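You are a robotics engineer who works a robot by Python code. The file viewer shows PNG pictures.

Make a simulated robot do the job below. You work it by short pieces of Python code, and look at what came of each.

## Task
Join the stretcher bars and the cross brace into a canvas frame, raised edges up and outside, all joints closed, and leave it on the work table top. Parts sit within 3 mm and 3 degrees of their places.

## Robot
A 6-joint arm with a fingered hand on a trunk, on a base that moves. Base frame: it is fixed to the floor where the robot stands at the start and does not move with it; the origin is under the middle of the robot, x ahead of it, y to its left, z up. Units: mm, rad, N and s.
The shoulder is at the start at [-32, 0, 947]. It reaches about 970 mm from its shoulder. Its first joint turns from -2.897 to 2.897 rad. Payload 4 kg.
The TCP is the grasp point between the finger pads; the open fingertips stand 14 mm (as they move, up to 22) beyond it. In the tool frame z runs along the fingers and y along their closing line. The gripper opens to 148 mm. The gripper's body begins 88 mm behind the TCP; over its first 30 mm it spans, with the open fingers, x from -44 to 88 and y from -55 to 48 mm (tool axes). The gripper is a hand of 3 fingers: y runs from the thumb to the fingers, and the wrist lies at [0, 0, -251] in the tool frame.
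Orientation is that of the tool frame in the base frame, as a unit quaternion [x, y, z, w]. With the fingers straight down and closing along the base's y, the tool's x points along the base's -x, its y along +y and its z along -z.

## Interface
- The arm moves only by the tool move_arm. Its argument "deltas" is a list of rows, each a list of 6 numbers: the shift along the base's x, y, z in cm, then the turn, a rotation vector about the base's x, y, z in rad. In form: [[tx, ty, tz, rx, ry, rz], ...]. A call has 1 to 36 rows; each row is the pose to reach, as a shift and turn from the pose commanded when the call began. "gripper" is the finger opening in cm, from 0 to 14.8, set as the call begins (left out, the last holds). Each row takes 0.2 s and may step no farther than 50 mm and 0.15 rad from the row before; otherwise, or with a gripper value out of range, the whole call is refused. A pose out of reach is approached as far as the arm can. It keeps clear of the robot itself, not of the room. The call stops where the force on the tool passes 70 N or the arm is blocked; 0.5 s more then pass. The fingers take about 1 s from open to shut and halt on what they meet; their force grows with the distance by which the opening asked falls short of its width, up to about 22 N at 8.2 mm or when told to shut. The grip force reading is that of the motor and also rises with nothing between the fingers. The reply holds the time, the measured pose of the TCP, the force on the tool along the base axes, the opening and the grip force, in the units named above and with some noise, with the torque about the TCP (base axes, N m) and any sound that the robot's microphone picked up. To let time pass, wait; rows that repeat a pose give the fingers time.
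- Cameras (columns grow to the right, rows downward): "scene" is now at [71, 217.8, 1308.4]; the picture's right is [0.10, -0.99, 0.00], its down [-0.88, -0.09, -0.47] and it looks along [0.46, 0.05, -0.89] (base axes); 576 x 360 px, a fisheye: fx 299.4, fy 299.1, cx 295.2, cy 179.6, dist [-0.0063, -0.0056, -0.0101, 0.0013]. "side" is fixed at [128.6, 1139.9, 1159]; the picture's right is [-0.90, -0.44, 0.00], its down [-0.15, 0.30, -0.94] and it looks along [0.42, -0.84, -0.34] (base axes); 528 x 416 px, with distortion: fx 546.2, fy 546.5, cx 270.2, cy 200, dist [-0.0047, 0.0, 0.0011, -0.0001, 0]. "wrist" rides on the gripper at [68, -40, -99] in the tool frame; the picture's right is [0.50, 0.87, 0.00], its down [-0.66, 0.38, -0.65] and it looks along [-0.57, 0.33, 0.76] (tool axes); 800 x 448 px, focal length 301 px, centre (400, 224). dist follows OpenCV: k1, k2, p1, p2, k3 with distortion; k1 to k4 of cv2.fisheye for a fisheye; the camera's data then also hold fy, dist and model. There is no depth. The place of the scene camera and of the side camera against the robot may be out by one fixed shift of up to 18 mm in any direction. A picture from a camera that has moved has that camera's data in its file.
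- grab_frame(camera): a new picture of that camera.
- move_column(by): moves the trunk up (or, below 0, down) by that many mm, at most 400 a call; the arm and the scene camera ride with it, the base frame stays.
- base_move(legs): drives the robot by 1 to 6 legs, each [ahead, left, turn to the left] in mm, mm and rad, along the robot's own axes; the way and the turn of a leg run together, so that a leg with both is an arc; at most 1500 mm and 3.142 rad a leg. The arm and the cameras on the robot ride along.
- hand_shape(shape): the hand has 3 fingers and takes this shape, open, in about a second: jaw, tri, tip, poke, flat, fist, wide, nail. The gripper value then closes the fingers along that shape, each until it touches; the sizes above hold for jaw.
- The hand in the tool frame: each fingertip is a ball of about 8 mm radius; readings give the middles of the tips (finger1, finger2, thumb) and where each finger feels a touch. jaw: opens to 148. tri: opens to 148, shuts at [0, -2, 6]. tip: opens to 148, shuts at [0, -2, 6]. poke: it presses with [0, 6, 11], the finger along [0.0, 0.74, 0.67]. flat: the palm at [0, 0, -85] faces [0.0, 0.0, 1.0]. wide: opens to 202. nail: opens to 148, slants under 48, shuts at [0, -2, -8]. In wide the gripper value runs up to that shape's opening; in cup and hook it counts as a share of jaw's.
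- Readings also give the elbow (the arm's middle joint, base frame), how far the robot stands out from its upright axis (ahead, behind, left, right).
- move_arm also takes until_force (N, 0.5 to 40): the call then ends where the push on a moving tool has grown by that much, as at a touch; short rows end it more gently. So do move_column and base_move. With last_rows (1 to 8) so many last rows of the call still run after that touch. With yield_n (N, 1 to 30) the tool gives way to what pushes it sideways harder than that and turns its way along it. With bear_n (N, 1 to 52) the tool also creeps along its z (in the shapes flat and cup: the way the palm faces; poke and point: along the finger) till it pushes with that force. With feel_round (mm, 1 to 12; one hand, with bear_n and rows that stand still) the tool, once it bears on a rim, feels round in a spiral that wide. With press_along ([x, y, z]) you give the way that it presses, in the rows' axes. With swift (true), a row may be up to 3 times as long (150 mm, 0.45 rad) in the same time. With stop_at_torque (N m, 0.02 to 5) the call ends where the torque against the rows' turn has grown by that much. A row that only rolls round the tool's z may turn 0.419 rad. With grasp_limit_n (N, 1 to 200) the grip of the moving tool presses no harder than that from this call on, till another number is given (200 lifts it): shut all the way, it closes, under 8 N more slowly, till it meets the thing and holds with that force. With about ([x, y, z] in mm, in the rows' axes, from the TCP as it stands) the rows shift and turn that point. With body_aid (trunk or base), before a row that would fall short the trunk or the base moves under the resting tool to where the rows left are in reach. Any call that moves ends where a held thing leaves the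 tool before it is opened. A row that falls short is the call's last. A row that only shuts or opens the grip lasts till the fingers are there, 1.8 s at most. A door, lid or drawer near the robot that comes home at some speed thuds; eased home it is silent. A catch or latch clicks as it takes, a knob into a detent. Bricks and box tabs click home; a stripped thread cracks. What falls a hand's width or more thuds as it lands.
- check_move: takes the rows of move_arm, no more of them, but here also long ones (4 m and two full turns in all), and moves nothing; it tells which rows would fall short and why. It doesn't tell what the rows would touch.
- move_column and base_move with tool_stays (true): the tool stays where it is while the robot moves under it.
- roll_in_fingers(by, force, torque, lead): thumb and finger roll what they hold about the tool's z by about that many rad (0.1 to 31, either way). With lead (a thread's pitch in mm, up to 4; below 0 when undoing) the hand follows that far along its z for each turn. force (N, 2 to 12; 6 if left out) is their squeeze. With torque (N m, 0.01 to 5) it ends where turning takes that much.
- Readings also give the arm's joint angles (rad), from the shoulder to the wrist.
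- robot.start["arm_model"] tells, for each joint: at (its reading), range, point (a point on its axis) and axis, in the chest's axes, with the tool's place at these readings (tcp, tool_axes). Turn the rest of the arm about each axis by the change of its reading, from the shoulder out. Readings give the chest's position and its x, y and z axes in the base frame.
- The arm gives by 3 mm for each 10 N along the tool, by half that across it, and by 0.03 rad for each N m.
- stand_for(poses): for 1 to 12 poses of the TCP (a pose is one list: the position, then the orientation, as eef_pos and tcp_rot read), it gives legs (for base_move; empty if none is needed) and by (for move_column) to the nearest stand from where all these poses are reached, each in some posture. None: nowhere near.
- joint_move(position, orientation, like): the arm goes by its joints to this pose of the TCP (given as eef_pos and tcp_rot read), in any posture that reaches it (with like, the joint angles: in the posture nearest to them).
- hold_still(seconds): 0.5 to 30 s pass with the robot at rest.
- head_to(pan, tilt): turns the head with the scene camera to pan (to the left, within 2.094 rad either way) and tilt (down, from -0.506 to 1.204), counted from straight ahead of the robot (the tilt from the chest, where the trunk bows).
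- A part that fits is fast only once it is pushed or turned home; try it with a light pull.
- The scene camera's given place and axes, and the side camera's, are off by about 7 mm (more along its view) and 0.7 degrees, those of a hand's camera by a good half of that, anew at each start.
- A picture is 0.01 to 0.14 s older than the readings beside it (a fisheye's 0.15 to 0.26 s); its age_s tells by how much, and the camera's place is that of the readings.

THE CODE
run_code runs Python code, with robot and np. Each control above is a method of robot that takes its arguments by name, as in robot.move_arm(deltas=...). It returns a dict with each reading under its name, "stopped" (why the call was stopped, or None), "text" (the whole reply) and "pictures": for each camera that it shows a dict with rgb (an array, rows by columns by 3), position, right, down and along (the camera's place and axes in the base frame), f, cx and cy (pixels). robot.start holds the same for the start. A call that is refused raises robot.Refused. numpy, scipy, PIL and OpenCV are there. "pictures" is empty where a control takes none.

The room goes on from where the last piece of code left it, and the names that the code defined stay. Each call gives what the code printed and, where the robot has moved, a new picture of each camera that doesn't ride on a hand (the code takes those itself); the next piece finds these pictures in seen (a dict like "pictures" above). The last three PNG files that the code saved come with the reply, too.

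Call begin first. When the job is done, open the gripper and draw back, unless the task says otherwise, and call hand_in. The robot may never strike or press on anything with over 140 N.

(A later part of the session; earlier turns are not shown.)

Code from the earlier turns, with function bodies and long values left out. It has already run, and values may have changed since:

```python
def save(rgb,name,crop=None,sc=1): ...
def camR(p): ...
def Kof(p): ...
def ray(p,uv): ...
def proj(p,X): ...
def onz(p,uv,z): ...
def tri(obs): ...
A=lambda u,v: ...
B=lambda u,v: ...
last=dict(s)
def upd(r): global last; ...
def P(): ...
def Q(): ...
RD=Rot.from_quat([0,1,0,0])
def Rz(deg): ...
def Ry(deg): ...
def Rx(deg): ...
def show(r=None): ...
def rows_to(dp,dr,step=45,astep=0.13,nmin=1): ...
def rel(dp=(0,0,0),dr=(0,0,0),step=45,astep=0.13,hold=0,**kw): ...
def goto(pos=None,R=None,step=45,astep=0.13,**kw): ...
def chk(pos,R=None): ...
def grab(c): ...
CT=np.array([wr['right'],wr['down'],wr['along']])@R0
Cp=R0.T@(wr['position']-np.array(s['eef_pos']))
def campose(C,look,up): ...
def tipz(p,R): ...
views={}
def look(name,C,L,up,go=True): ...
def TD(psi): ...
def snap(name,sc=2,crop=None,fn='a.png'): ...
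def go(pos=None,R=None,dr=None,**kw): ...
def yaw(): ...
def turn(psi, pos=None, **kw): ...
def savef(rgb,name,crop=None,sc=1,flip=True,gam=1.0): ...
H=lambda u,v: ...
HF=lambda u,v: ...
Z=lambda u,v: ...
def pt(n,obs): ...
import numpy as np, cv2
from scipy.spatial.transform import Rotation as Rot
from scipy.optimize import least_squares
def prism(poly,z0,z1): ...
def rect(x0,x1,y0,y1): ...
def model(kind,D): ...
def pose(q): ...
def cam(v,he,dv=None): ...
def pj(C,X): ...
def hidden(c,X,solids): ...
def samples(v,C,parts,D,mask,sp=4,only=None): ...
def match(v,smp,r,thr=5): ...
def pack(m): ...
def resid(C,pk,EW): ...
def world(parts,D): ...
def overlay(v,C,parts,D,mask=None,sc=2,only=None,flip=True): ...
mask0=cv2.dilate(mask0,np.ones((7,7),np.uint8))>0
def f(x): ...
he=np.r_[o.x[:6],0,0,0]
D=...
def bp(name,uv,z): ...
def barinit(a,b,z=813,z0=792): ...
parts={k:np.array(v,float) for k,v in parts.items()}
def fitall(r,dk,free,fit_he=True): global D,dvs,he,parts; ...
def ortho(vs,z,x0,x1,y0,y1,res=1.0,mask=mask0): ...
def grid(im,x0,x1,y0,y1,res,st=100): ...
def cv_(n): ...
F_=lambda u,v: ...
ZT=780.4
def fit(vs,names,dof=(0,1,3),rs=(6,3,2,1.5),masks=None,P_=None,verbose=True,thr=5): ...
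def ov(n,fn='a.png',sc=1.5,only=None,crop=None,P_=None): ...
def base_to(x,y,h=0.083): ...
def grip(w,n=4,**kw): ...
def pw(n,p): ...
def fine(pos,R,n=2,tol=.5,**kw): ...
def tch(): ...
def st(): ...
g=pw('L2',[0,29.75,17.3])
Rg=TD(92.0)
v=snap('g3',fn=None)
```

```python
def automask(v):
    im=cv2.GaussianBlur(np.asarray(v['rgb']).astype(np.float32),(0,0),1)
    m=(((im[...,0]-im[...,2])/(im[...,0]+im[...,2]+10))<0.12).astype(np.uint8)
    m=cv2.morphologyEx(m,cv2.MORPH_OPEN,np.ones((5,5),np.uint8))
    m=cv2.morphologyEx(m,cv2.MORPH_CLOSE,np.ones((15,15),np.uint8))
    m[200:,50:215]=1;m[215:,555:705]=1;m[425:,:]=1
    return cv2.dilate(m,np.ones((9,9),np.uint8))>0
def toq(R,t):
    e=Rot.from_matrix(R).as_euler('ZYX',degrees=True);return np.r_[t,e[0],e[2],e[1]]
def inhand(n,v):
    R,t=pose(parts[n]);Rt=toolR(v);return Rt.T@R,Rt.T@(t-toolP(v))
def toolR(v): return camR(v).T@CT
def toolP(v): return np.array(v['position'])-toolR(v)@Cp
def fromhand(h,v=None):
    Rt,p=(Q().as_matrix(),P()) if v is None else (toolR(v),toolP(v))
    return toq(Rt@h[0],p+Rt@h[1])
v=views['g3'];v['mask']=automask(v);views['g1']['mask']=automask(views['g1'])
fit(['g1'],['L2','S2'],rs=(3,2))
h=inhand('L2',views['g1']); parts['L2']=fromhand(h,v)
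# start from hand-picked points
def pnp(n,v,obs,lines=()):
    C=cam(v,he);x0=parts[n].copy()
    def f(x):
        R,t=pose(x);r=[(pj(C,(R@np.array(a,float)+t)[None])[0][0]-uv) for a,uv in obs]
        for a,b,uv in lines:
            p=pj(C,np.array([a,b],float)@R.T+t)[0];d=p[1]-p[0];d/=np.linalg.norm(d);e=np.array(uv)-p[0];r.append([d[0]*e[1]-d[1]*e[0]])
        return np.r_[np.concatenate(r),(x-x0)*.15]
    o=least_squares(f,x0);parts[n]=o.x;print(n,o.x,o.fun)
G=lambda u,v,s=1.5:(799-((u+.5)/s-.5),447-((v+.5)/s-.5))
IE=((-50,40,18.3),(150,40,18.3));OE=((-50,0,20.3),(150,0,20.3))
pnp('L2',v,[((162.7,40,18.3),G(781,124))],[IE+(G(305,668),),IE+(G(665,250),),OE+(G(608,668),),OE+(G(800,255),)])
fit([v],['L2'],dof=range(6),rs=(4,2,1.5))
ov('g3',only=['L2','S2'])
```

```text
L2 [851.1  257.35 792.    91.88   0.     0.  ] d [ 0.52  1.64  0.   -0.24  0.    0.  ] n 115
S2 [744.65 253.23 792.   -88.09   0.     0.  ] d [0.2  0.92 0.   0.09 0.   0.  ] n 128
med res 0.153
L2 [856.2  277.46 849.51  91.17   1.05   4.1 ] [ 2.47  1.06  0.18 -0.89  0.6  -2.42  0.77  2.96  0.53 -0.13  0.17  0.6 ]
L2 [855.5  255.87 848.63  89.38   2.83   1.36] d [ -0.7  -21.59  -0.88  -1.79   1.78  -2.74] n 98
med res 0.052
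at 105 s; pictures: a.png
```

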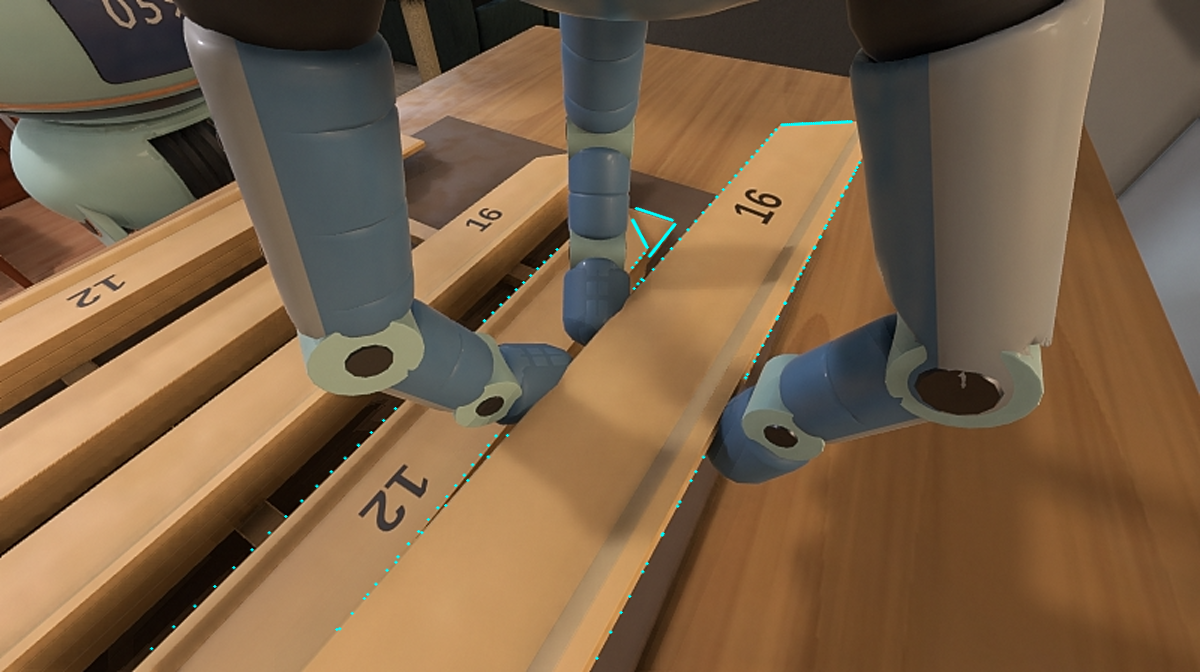

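```python
hL=inhand('L2',views['g3'])
MU=np.array([np.cos(np.radians(2.0)),np.sin(np.radians(2.0)),0]);MV=np.array([-MU[1],MU[0],0]);M0=np.array([696.2,250.7,0])
def uvw(u,v,z): return M0+u*MU+v*MV+[0,0,z]
def touv(p): d=np.array(p[:3])-M0; return np.array([d@MU,d@MV,d[2]])
def tool_for(h,q):
    R,t=pose(q);Rt=R@h[0].T;return t-Rt@h[1],Rot.from_matrix(Rt)
go([821,255,910],step=20); go([690,400,920],step=25)
turn(-180,astep=.08); turn(-90,astep=.08); turn(2,[665,535,900],astep=.08,step=20); st()
v=snap('g4',fn=None);v['mask']=automask(v);parts['L2']=fromhand(hL,v)
fit([v],['L2'],dof=range(6),rs=(5,3,1.5)); ov('g4',only=['L2','M'])
```

```text
Traceback (most recent call last):
  File "code22", line 8, in <module>
    go([821,255,910],step=20); go([690,400,920],step=25)
                               ~~^^^^^^^^^^^^^^^^^^^^^^^
  File "code10", line 6, in go
    if 'every row' not in c['text']: raise RuntimeError(c['text'])
                                     ^^^^^^^^^^^^^^^^^^^^^^^^^^^^^
RuntimeError: would fall short: row 5 (row 5: joint 6 at its end (1 is at the shoulder); short by 40.0 mm and 0.017 rad; no clear posture reaches the last pose from here; it does with the base 71.0 mm ahead and 71.0 to the left; it does with the tool turned by [-0.175, -0.192, 0.0] rad about the base axes; with body_aid the robot looks for a place from which the rows are in reach)
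fingertips at the last pose, as now bent (base frame): [[679.0, 388.0, 918.0], [679.0, 412.0, 918.0], [728.0, 400.0, 914.0]]
at 106 s; pictures: scene, side
```

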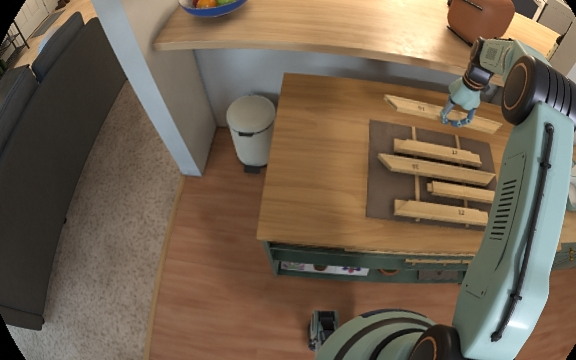

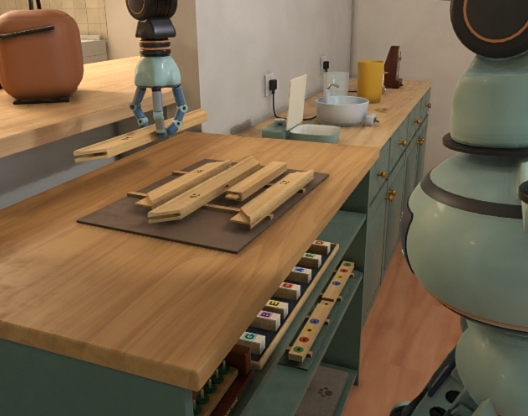

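```python
turn(-230,[700,300,920],astep=.08,step=20)
turn(-150,[690,380,920],astep=.08); turn(-70,astep=.08); turn(2,[665,535,900],astep=.08,step=20); st()
v=snap('g4',fn=None);v['mask']=automask(v);parts['L2']=fromhand(hL,v)
fit([v],['L2'],dof=range(6),rs=(5,3,1.5)); ov('g4',only=['L2','M'])
```

```text
t 120.5 pos [661.9, 535.3, 901.8] dR(deg) [0.34 0.   1.95] F [0.2, -0.5, -0.9] T [0.0, -0.02, 0.01] w 45.5 g 21.8 stop None
   tips [[10.3, 12.5, 2.2], [-15.1, 11.2, 2.1], [0.2, -38.6, 5.6]] touch [[9.9, 7.1, 3.3], [-14.1, 5.8, 3.9], [0.2, -34.2, 6.8]] []
L2 [666.21 502.18 883.44  -0.51   3.05   0.93] d [ 0.85 -0.1  -0.24  0.56 -0.39 -0.14] n 63
med res 0.024
at 121 s; pictures: scene, side, a.png
```

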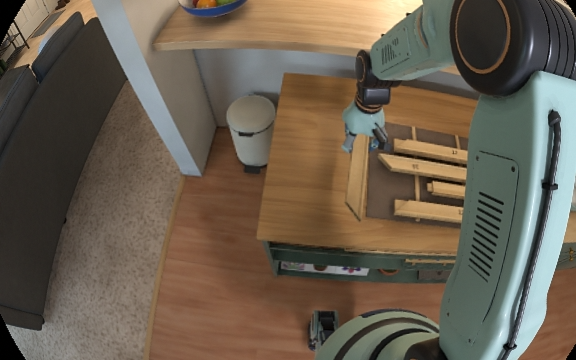

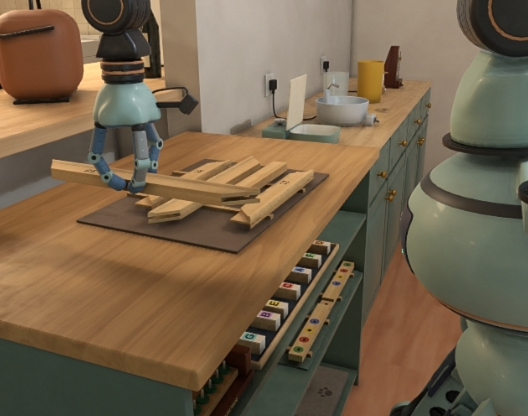

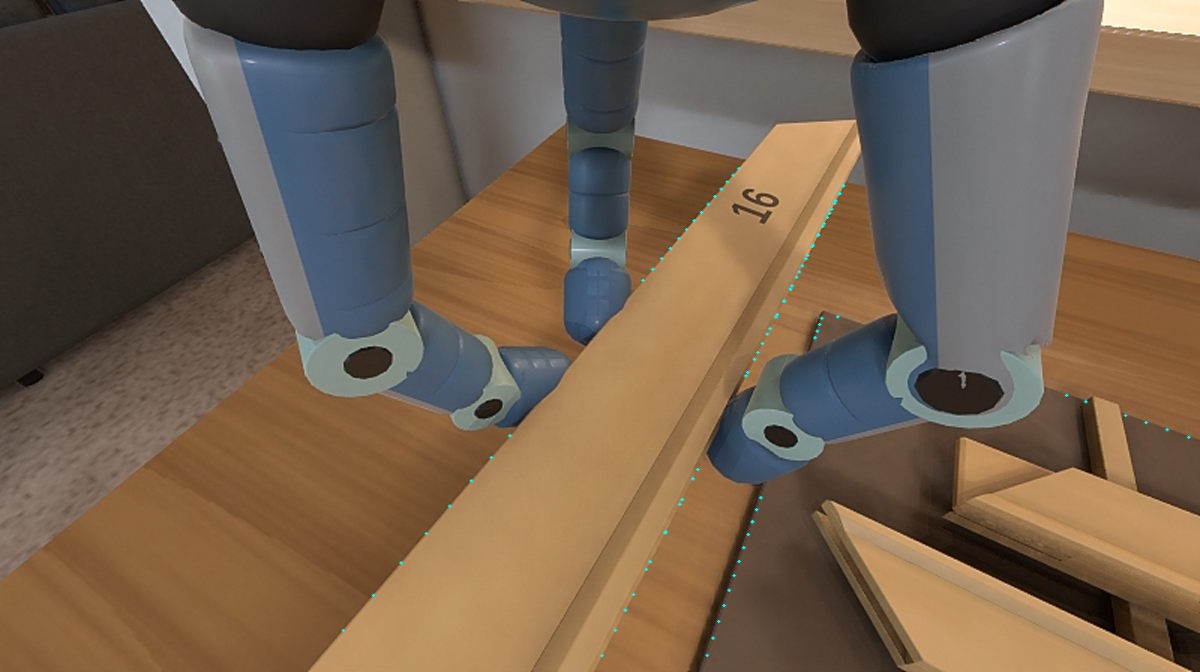

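```python
hL=inhand('L2',views['g4'])
q=np.r_[uvw(-25,255,ZT),2,2,0]
p,R=tool_for(hL,q); print(p,(R*RD.inv()).as_rotvec(degrees=True))
go(p+[0,0,12],R,step=15); st()
rel([0,0,-20],step=1.5,until_force=2.5); st()
grip(62,4); st(); grip(80,3); st()
rel([0,0,50],step=10); grip(148)
parts['L2']=np.r_[uvw(-25,255,ZT),2,0,0]
turn(-88,[665,580,870]); snap('a3',fn=None)
turn(-40,[720,540,880]); snap('a4',fn=None)
fit(['a3','a4'],['L2','M','L1','S1']); print(touv(parts['L2'])); ov('a3')
```

```text
[658.91 539.45 797.59] [-0.58 -0.98  4.39]
t 122.8 pos [661.4, 539.0, 809.7] dR(deg) [-0.92 -0.8   4.47] F [1.4, 0.1, -1.8] T [0.0, -0.01, 0.01] w 45.5 g 22.7 stop None
   tips [[10.3, 12.5, 2.2], [-15.1, 11.2, 2.1], [0.2, -38.6, 5.6]] touch [[11.1, 7.9, 3.8], [-15.2, 5.8, 3.9], [-0.4, -34.3, 5.6]] []
t 125.6 pos [659.6, 539.9, 794.9] dR(deg) [-1.03 -0.8   4.47] F [0.1, 0.4, 0.6] T [-0.02, 0.0, 0.0] w 45.5 g 21.9 stop stopped in row 12: the force on the tool changed by as much as was asked; the commanded pose now lies on the row's line, as far along as the tool got
   tips [[10.3, 12.5, 2.2], [-15.1, 11.2, 2.1], [0.2, -38.6, 5.6]] touch [[11.1, 7.5, 3.1], [-14.8, 6.4, 4.0], [-0.2, -33.2, 6.0]] ["stopped in row 12: the force on the tool changed by as much as was asked; the commanded pose now lies on the row's line, as far along as the tool got"]
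t 127.2 pos [659.5, 539.5, 795.3] dR(deg) [-0.92 -0.8   4.47] F [-0.3, 0.2, 0.3] T [0.02, 0.02, 0.02] w 62.4 g 0.1 stop None
   tips [[32.8, 20.4, 5.0], [-34.3, 20.2, 5.5], [0.1, -39.5, 6.6]] touch [None, None, [-0.1, -31.5, 5.5]] []
t 128.5 pos [659.5, 539.7, 795.5] dR(deg) [-0.92 -0.8   4.47] F [-0.2, 1.5, 1.1] T [0.03, 0.06, 0.01] w 79.7 g 0.0 stop None
   tips [[41.9, 23.9, 6.3], [-42.1, 23.7, 6.4], [-0.3, -48.3, 6.2]] touch [[40.8, 26.9, 14.8], None, None] []
L2 [660.28 506.12 780.4    3.2    0.     0.  ] d [-2.04  1.44  0.    1.2   0.    0.  ] n 173
M [694.88 249.66 783.35  92.07   0.     0.  ] d [-1.15 -0.49  0.    0.12  0.    0.  ] n 143
L1 [715.04 250.81 792.    92.     0.     0.  ] d [-0.3   0.56  0.    0.04  0.    0.  ] n 351
S1 [543.18 245.27 792.   -88.01   0.     0.  ] d [0. 0. 0. 0. 0. 0.] n 0
med res 0.142
[-26.99 256.52 780.4 ]
at 137 s; pictures: scene, side, a.png
```

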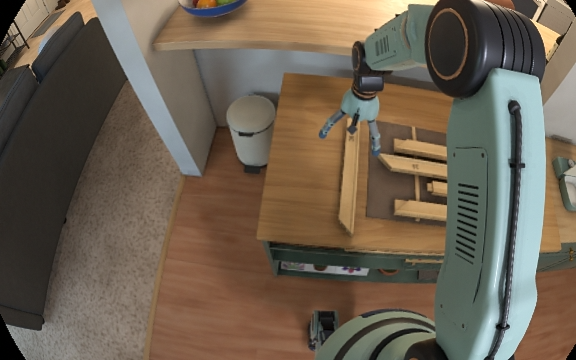

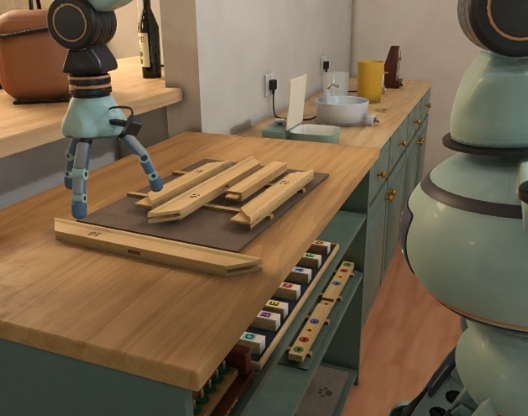

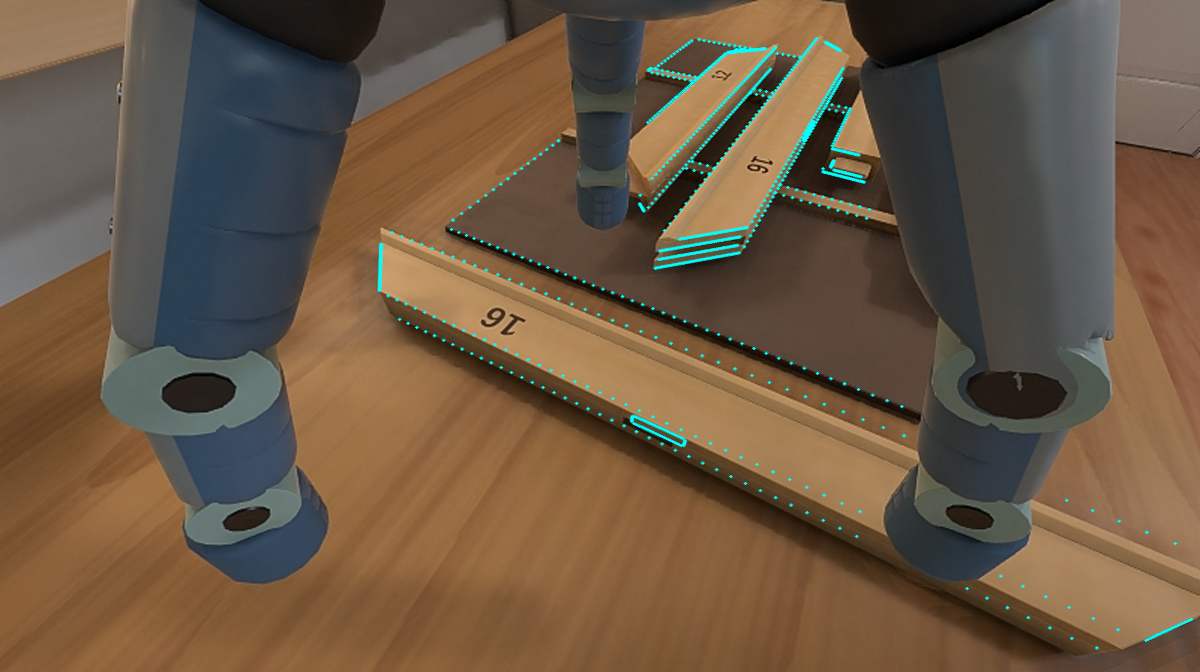

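```python
def gradim(v,sg):
    k='G%g'%sg
    if k not in v:
        im=cv2.GaussianBlur(np.asarray(v['rgb']).astype(np.float32),(0,0),sg).mean(2)
        v[k]=(cv2.Sobel(im,cv2.CV_32F,1,0)/8,cv2.Sobel(im,cv2.CV_32F,0,1)/8)
    return v[k]
def search(vs,n,rng=(12,12,5),st_=(1.5,1.5,.5),sg=1.3):
    vs=[views[v] if isinstance(v,str) else v for v in vs]; E=model(n[0],D)[0]; q0=parts[n].copy(); dat=[]
    for v in vs:
        C=cam(v,he); sm=samples(v,C,parts,D,v.get('mask',mask0),10,[n])
        if not sm: continue
        X=np.concatenate([E[i,0]+s_[:,None]*(E[i,1]-E[i,0]) for _,i,s_,_,_ in sm]); d=np.concatenate([x[4] for x in sm])
        dat.append((C,X,d,gradim(v,sg),v.get('mask',mask0)))
    ax=[np.arange(-a,a+1e-6,b) for a,b in zip(rng,st_)]
    T=np.array([(a,b,0) for a in ax[0] for b in ax[1]]); best=(-1,None)
    for w_ in ax[2]:
        q=q0.copy();q[3]+=w_;R,t=pose(q);sc_=np.zeros(len(T))
        for C,X,d,(gx,gy),m in dat:
            uv=pj(C,((X@R.T+t)[None]+T[:,None]).reshape(-1,3))[0].reshape(len(T),-1,2).astype(np.float32)
            a=cv2.remap(gx,uv[...,0],uv[...,1],cv2.INTER_LINEAR);b=cv2.remap(gy,uv[...,0],uv[...,1],cv2.INTER_LINEAR)
            sc_+=np.minimum(abs(-a*d[:,1]+b*d[:,0]),8).sum(1)
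        j=sc_.argmax()
        if sc_[j]>best[0]: q[:3]+=T[j];best=(sc_[j],q)
    parts[n]=best[1]
def locate(vs,names,rng=(12,12,5),dof=(0,1,3)):
    for n in names:
        o=parts[n].copy();search(vs,n,rng);fit(vs,[n],dof,rs=(2.5,1.5,1.5),verbose=False)
        print(n,'uvz',touv(parts[n]),'yaw-2',round(parts[n][3]-2,2),'rp',parts[n][4:],'moved',(parts[n]-o)[:4])
parts['M']=np.array([696.2,250.7,783.35,92,0,0])
locate(['a3','a4'],['L2']); ov('a3')
```

```text
L2 uvz [-26.65 259.15 780.4 ] yaw-2 0.08 rp [0. 0.] moved [ 0.24  2.65  0.   -1.12]
at 137 s; pictures: a.png
```

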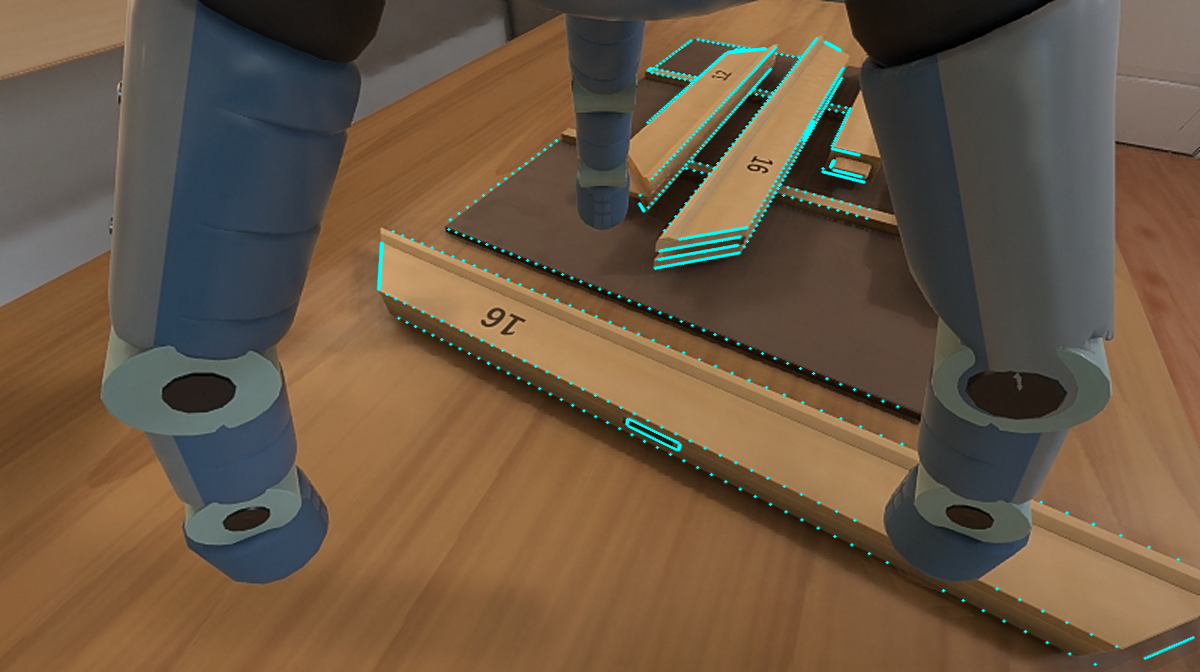

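```python
go([720,400,900]); turn(-150,[740,300,900]); turn(-230,[754,250,890]); snap('a5',fn=None)
turn(-268,[754,253,870]); snap('a6',fn=None)
locate(['a5','a6'],['S2'],rng=(3,3,1))
grip(75)
g=pw('S2',[0,20-9.75,17.0]); Rg=TD(parts['S2'][3]+180)
go(g+[0,0,25],Rg,hold=1); st()
goto(g,Rg,step=4,until_force=3,hold=1); st(); print(g)
v=snap('g1',fn=None); savef(v['rgb'],'a.png',None,1.2)
grip(50,5); st()
v=snap('g2',fn=None); savef(v['rgb'],'b.png',None,1.2); st()
```

```text
S2 uvz [ 47.83  -0.2  792.  ] yaw-2 -90.13 rp [0. 0.] moved [-0.64 -1.06  0.   -0.04]
t 150.5 pos [752.2, 253.1, 834.4] dR(deg) [-0.26 -0.   91.94] F [0.0, 0.6, 0.4] T [-0.03, 0.0, 0.05] w 74.6 g 0.0 stop None
   tips [[38.1, 22.6, 6.3], [-39.4, 22.6, 6.6], [0.6, -45.0, 6.2]] touch None []
t 152.2 pos [756.3, 251.5, 807.7] dR(deg) [ 0.26 -0.26 91.94] F [0.2, 0.5, -1.2] T [-0.04, 0.0, 0.0] w 74.6 g 0.1 stop None
   tips [[38.1, 22.6, 6.3], [-39.4, 22.6, 6.6], [0.6, -45.0, 6.2]] touch None []
[754.25 252.5  809.  ]
t 154.6 pos [756.4, 253.1, 809.4] dR(deg) [ 0.13 -0.38 91.94] F [0.0, -0.7, -0.1] T [-0.03, -0.04, -0.01] w 51.2 g 3.1 stop None
   tips [[25.1, 18.9, 4.3], [-25.3, 18.1, 4.7], [-0.2, -35.9, 5.9]] touch [[24.1, 11.2, 4.4], [-25.5, 11.1, 5.0], [0.8, -29.9, 6.7]] []
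t 155.1 pos [756.3, 253.2, 809.2] dR(deg) [ 0.13 -0.38 91.94] F [1.4, 0.1, 0.7] T [-0.01, -0.03, -0.02] w 50.6 g 1.9 stop None
   tips [[23.4, 16.7, 5.1], [-23.5, 16.7, 5.0], [-0.2, -35.9, 5.9]] touch [[23.3, 10.6, 5.1], [-24.3, 10.1, 4.5], [0.2, -29.6, 6.0]] []
at 155 s; pictures: scene, side, a.png, b.png
```

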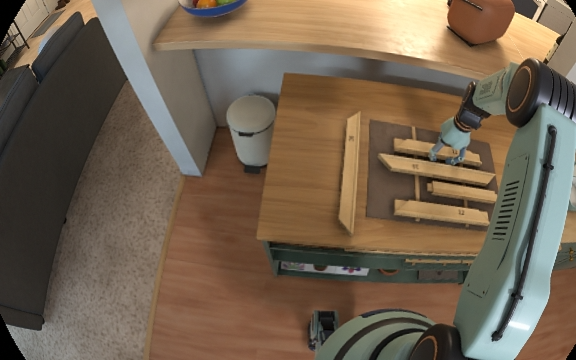

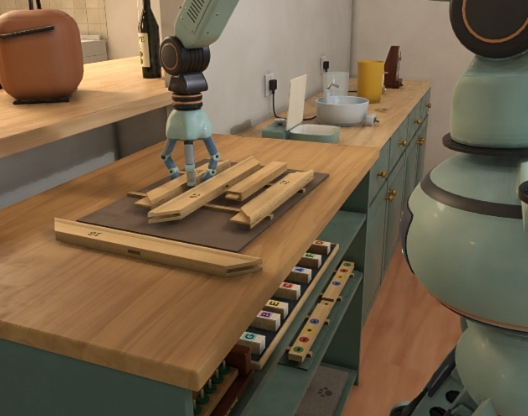

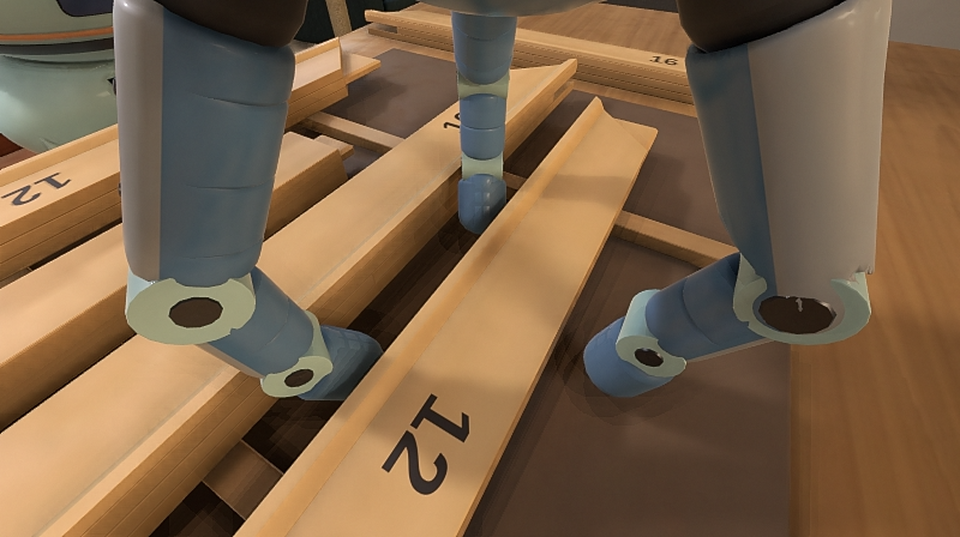

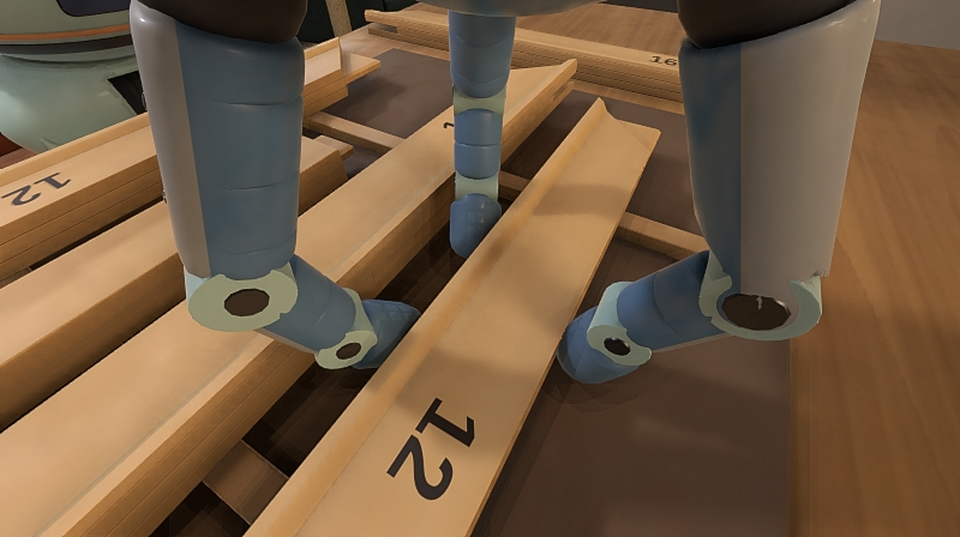

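```python
grip(45,4); st(); upd(robot.hold_still(seconds=1)); st()
if last['grip_force']<8: grip(41,4); st(); upd(robot.hold_still(seconds=1)); st()
v=snap('g2',fn=None); v['mask']=automask(v); locate([v],['S2'],rng=(4,4,2))
hS=inhand('S2',v)
rel([0,0,16],step=4); rel([0,0,40],step=10); 
v=snap('g3',fn=None); v['mask']=automask(v); parts['S2']=fromhand(hS,v); ov('g3',only=['S2']); st()
```

```text
t 156.6 pos [756.2, 253.2, 809.5] dR(deg) [ 0.13 -0.38 91.94] F [-0.5, -0.1, 1.9] T [-0.02, -0.01, -0.01] w 46.3 g 4.5 stop None
   tips [[21.7, 16.1, 4.8], [-22.1, 16.6, 5.3], [-1.2, -35.2, 8.0]] touch [[21.9, 10.2, 4.9], [-22.1, 9.9, 5.2], [0.6, -30.1, 6.0]] []
t 157.6 pos [756.2, 253.1, 809.4] dR(deg) [ 0.13 -0.26 91.94] F [0.1, -0.2, 1.0] T [0.02, -0.08, -0.01] w 46.6 g 4.4 stop None
   tips [[21.7, 16.1, 4.8], [-22.1, 16.6, 5.3], [-1.2, -35.2, 8.0]] touch [[22.5, 10.1, 6.0], [-22.2, 11.0, 4.0], [0.5, -30.9, 7.2]] []
t 158.9 pos [756.0, 253.1, 809.2] dR(deg) [ 0.13 -0.38 91.94] F [-0.4, -0.2, 0.0] T [0.04, -0.01, 0.01] w 45.5 g 11.6 stop None
   tips [[16.9, 14.4, 3.0], [-16.0, 15.9, 3.2], [0.0, -34.7, 5.6]] touch [[17.1, 9.8, 3.0], [-15.9, 9.8, 2.7], [-0.8, -29.1, 6.0]] []
t 159.9 pos [756.1, 253.1, 809.2] dR(deg) [ 0.13 -0.38 91.94] F [-0.4, -0.3, 0.8] T [0.02, -0.05, -0.01] w 44.6 g 10.5 stop None
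   tips [[16.9, 14.4, 3.0], [-16.0, 15.9, 3.2], [0.0, -34.7, 5.6]] touch [[17.6, 9.4, 3.3], [-16.5, 9.4, 4.2], [0.5, -29.5, 6.6]] []
S2 uvz [ 49.39  -0.32 792.  ] yaw-2 -89.83 rp [0. 0.] moved [ 1.57 -0.06  0.    0.3 ]
t 163.3 pos [756.5, 252.3, 864.8] dR(deg) [ 0.13 -0.38 91.94] F [0.2, 0.6, -1.2] T [0.0, -0.01, 0.0] w 44.7 g 9.9 stop None
   tips [[17.5, 14.9, 5.0], [-17.2, 14.8, 4.0], [0.0, -36.9, 7.1]] touch [[17.2, 7.6, 4.6], [-17.0, 9.4, 3.7], [0.4, -31.2, 6.3]] []
at 163 s; pictures: scene, side, a.png
```

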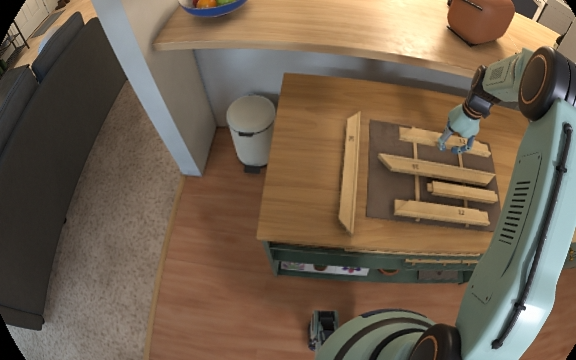

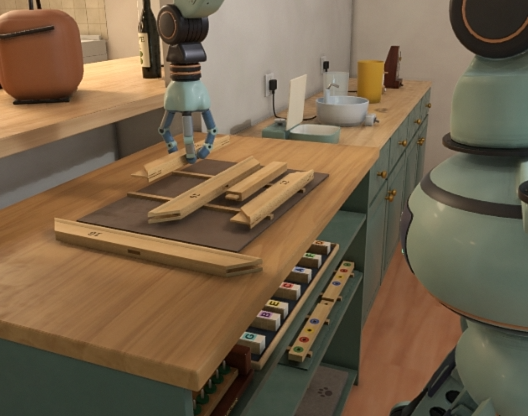

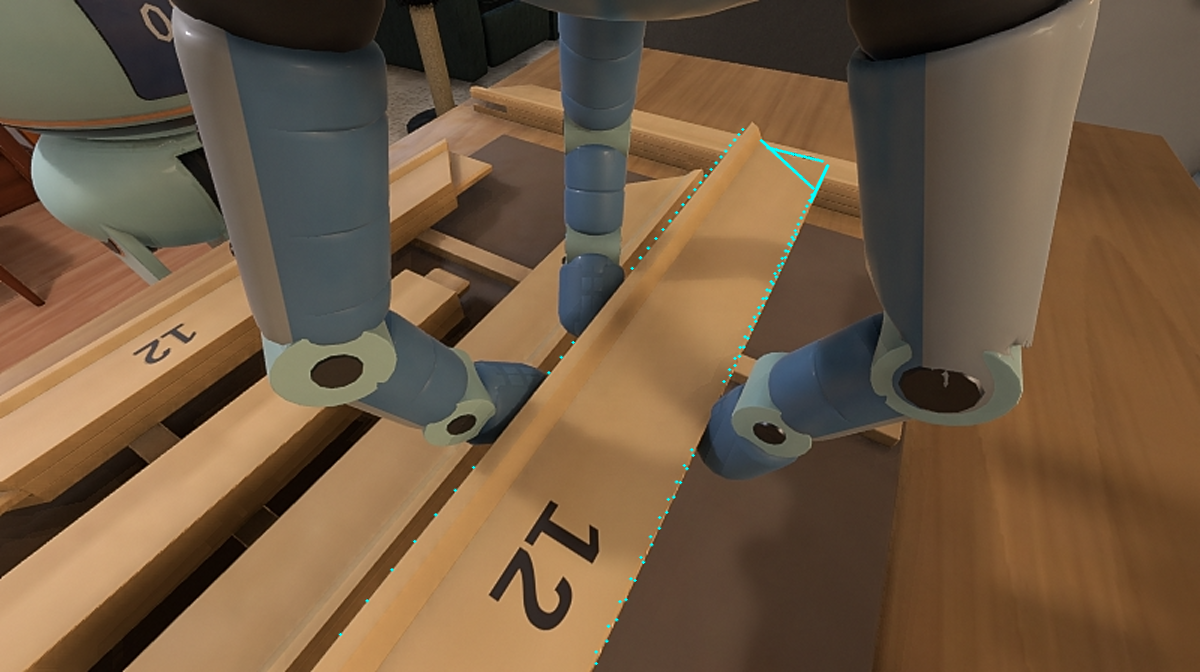

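```python
d=ray(seen['side'],[(403,240),(428,340),(440,385)]);o=seen['side']['position'];b=np.array(last['robot x, y, heading'][:2])
for k in d:
    n_=k[:2]/np.linalg.norm(k[:2]);e=b-o[:2];print('radius',abs(n_[0]*e[1]-n_[1]*e[0]),'z',o[2]+k[2]*(e@n_)/np.linalg.norm(k[:2]))
go([754,253,900],step=20)
turn(-230,[720,300,900],astep=.08,step=20); turn(-160,[700,380,900],astep=.08,step=20);turn(-88,[700,420,900],astep=.08,step=20)
base_to(178,650); st()
HL,HS=202.6,152.2
def rel2A(x,y,yw,A='L2'):
    p=pw(A,[x,y,0]);return np.r_[p[:2],ZT,parts[A][3]+yw,0,0]
q=rel2A(HL+2,HS+48,90)
p,R=tool_for(hS,q);print(p,chk(p,R)['text'])
```

```text
radius 89.59472149241387 z 839.6055379425337
radius 39.70097578953781 z 678.0707040679392
radius 14.409881923290868 z 601.3150685701369
base [181.6, 649.0, 0.08] None
t 176.6 pos [690.7, 678.5, 899.1] dR(deg) [ -0.25   0.   -87.89] F [0.8, -0.5, -1.2] T [-0.03, -0.02, -0.02] w 45.0 g 10.6 stop None
   tips [[16.7, 15.8, 3.7], [-16.2, 16.8, 2.4], [0.4, -35.5, 6.1]] touch [[17.3, 10.7, 2.8], [-15.8, 9.3, 2.9], [-0.2, -30.1, 5.4]] []
[849.74 717.42 797.97] every row is in reach
fingertips at the last pose, as now bent (base frame): [[864.0, 734.0, 796.0], [866.0, 701.0, 796.0], [815.0, 716.0, 793.0]]
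at 177 s; pictures: scene, side
```

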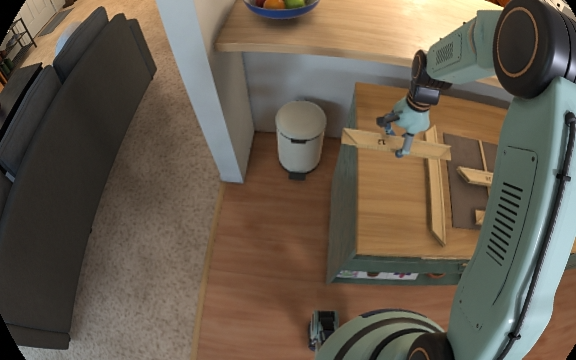

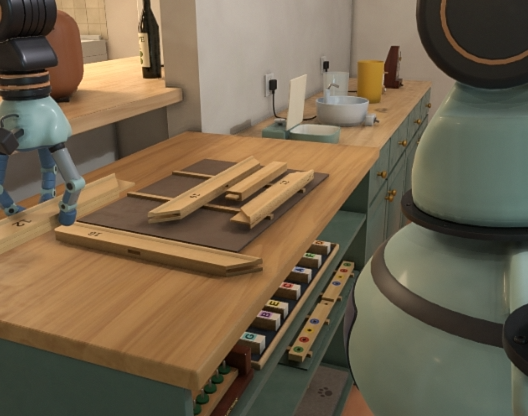

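```python
d=ray(seen['side'],[(352,290),(348,380)]);o=seen['side']['position'];b=np.array(last['robot x, y, heading'][:2])
for k in d:
    n_=k[:2]/np.linalg.norm(k[:2]);e=b-o[:2];print('radius',abs(n_[0]*e[1]-n_[1]*e[0]),'z',o[2]+k[2]*(e@n_)/np.linalg.norm(k[:2]))
print('foot',onz(seen['scene'],[(325,311)],60),onz(seen['scene'],[(325,311)],500))
base_to(226,650)
go(p+[0,0,14],R,step=20,hold=1); st()
v=snap('g4',fn=None); v['mask']=automask(v); parts['S2']=fromhand(hS,v); ov('g4',only=['S2','L2'])
```

```text
radius 89.4959303723472 z 893.4906722288163
radius 88.33769158280188 z 786.4849079740089
foot [[297.04 744.08  60.  ]] [[270.91 782.72 500.  ]]
base [181.6, 649.2, 0.08] stopped in leg 1: the robot was blocked (the scanner: something stands in the base's way); the commanded pose is now the measured one
t 180.7 pos [851.0, 716.9, 812.9] dR(deg) [ -0.25   0.   -87.89] F [0.3, 1.1, -1.4] T [-0.03, -0.01, -0.03] w 45.0 g 10.7 stop None
   tips [[16.0, 16.0, 3.5], [-14.7, 14.8, 2.6], [0.4, -35.5, 6.1]] touch [[15.7, 10.0, 2.6], [-15.8, 9.5, 2.5], [0.2, -29.9, 6.0]] []
at 181 s; pictures: scene, side, a.png
```

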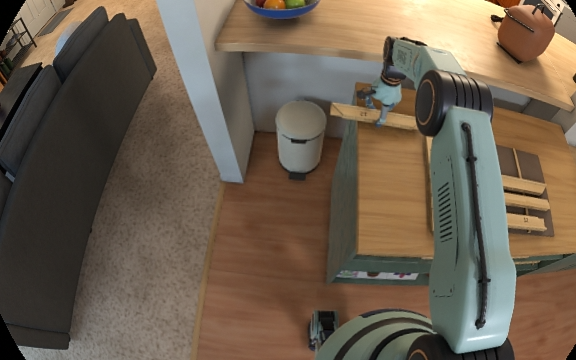

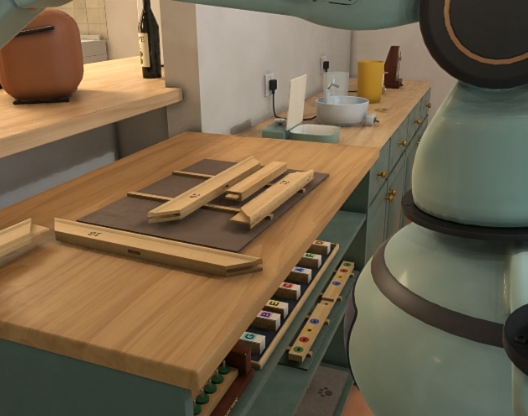

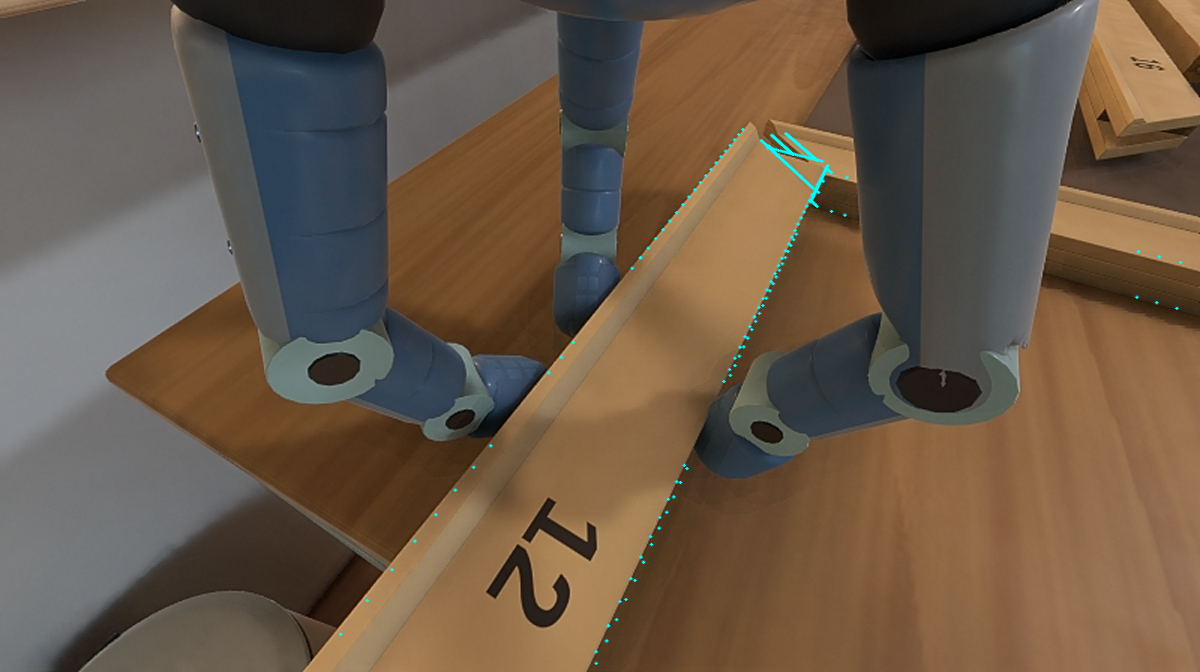

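```python
rel([0,0,-22],step=1.5,until_force=2.5); st()
grip(54,3); st(); grip(72,3); st()
parts['S2']=fromhand(hS); parts['S2'][2]=ZT; parts['S2'][4:]=0
rel([0,0,45],step=10); grip(148)
go([820,590,860]); snap('a3',fn=None)
go([790,660,865],TD(-60)); snap('a4',fn=None)
locate(['a3','a4'],['S2','L2'],rng=(6,6,3)); ov('a3')
def inA(n,A='L2'):
    R,t=pose(parts[A]);return np.r_[R.T@(parts[n][:3]-t),(parts[n][3]-parts[A][3]+180)%360-180]
print(inA('S2')-[HL,HS,0,90])
```

```text
t 184.7 pos [850.4, 717.6, 796.1] dR(deg) [ -0.25   0.   -87.89] F [0.2, -1.4, 0.2] T [-0.01, 0.02, 0.04] w 44.8 g 10.4 stop stopped in row 15: the force on the tool changed by as much as was asked; the commanded pose now lies on the row's line, as far along as the tool got
   tips [[16.0, 16.0, 3.5], [-16.0, 15.6, 2.7], [0.4, -35.5, 6.1]] touch [[15.9, 9.6, 3.1], [-15.9, 9.8, 2.8], [-0.4, -30.2, 5.6]] ["stopped in row 15: the force on the tool changed by as much as was asked; the commanded pose now lies on the row's line, as far along as the tool got"]
t 186.1 pos [850.5, 717.6, 796.0] dR(deg) [ -0.25   0.   -87.89] F [-0.9, 0.1, 0.2] T [0.0, -0.01, 0.04] w 52.8 g 0.0 stop None
   tips [[20.2, 17.4, 2.4], [-18.8, 18.1, 2.4], [-0.1, -39.0, 6.0]] touch None []
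t 187.2 pos [850.5, 717.6, 796.1] dR(deg) [ -0.25   0.   -87.89] F [-1.2, 0.6, -0.2] T [0.0, 0.0, 0.0] w 72.2 g 0.0 stop None
   tips [[37.4, 21.4, 6.3], [-37.6, 21.9, 6.4], [0.4, -43.8, 6.1]] touch None []
S2 uvz [177.28 461.37 780.4 ] yaw-2 90.02 rp [0. 0.] moved [-1.16  1.49  0.   -0.27]
L2 uvz [-27.49 259.96 780.4 ] yaw-2 0.03 rp [0. 0.] moved [-0.87  0.78  0.   -0.05]
[ 2.29 49.1   0.   -0.01]
at 194 s; pictures: scene, side, a.png
```

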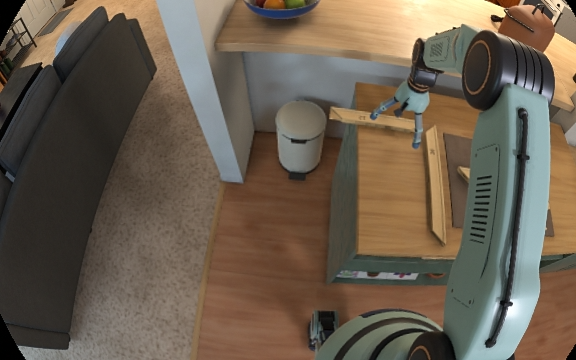

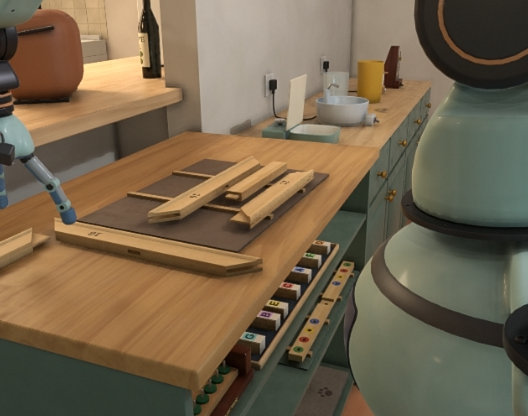

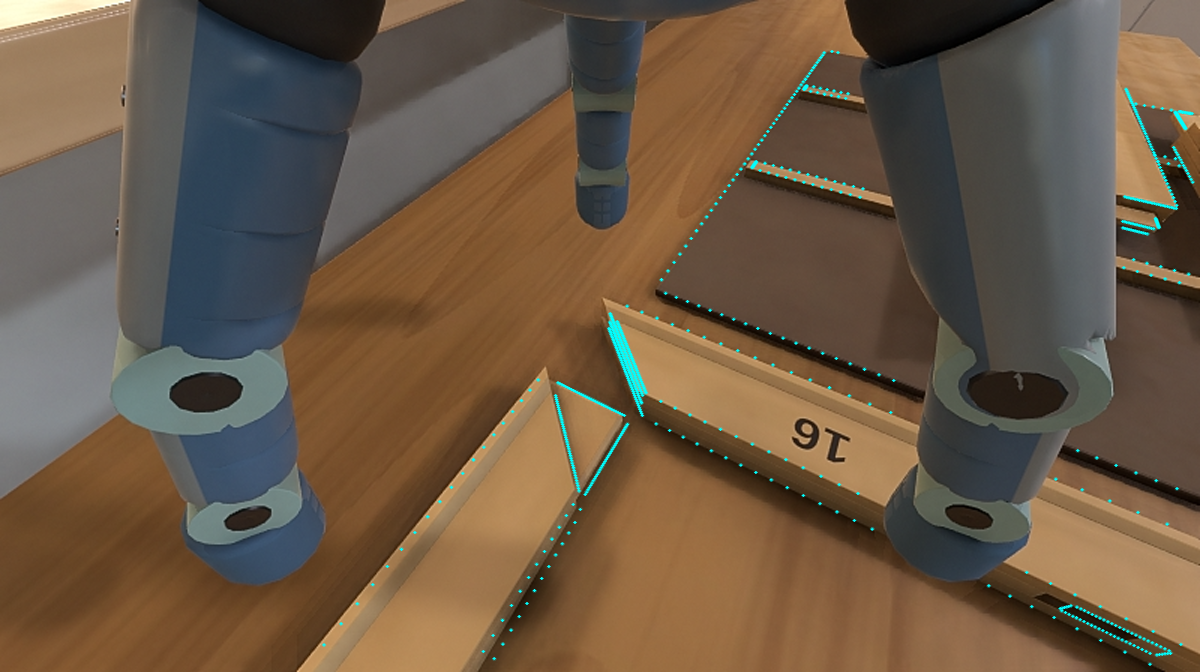

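```python
ov('a3','a.png',5,crop=(2900,1500,4000,2240)); ov('a4','b.png',1.5)
im=ortho([views['a3']],ZT+18.3,600,900,450,750,.3); save(im,'c.png')
```

```text
at 194 s; pictures: a.png, b.png, c.png
```

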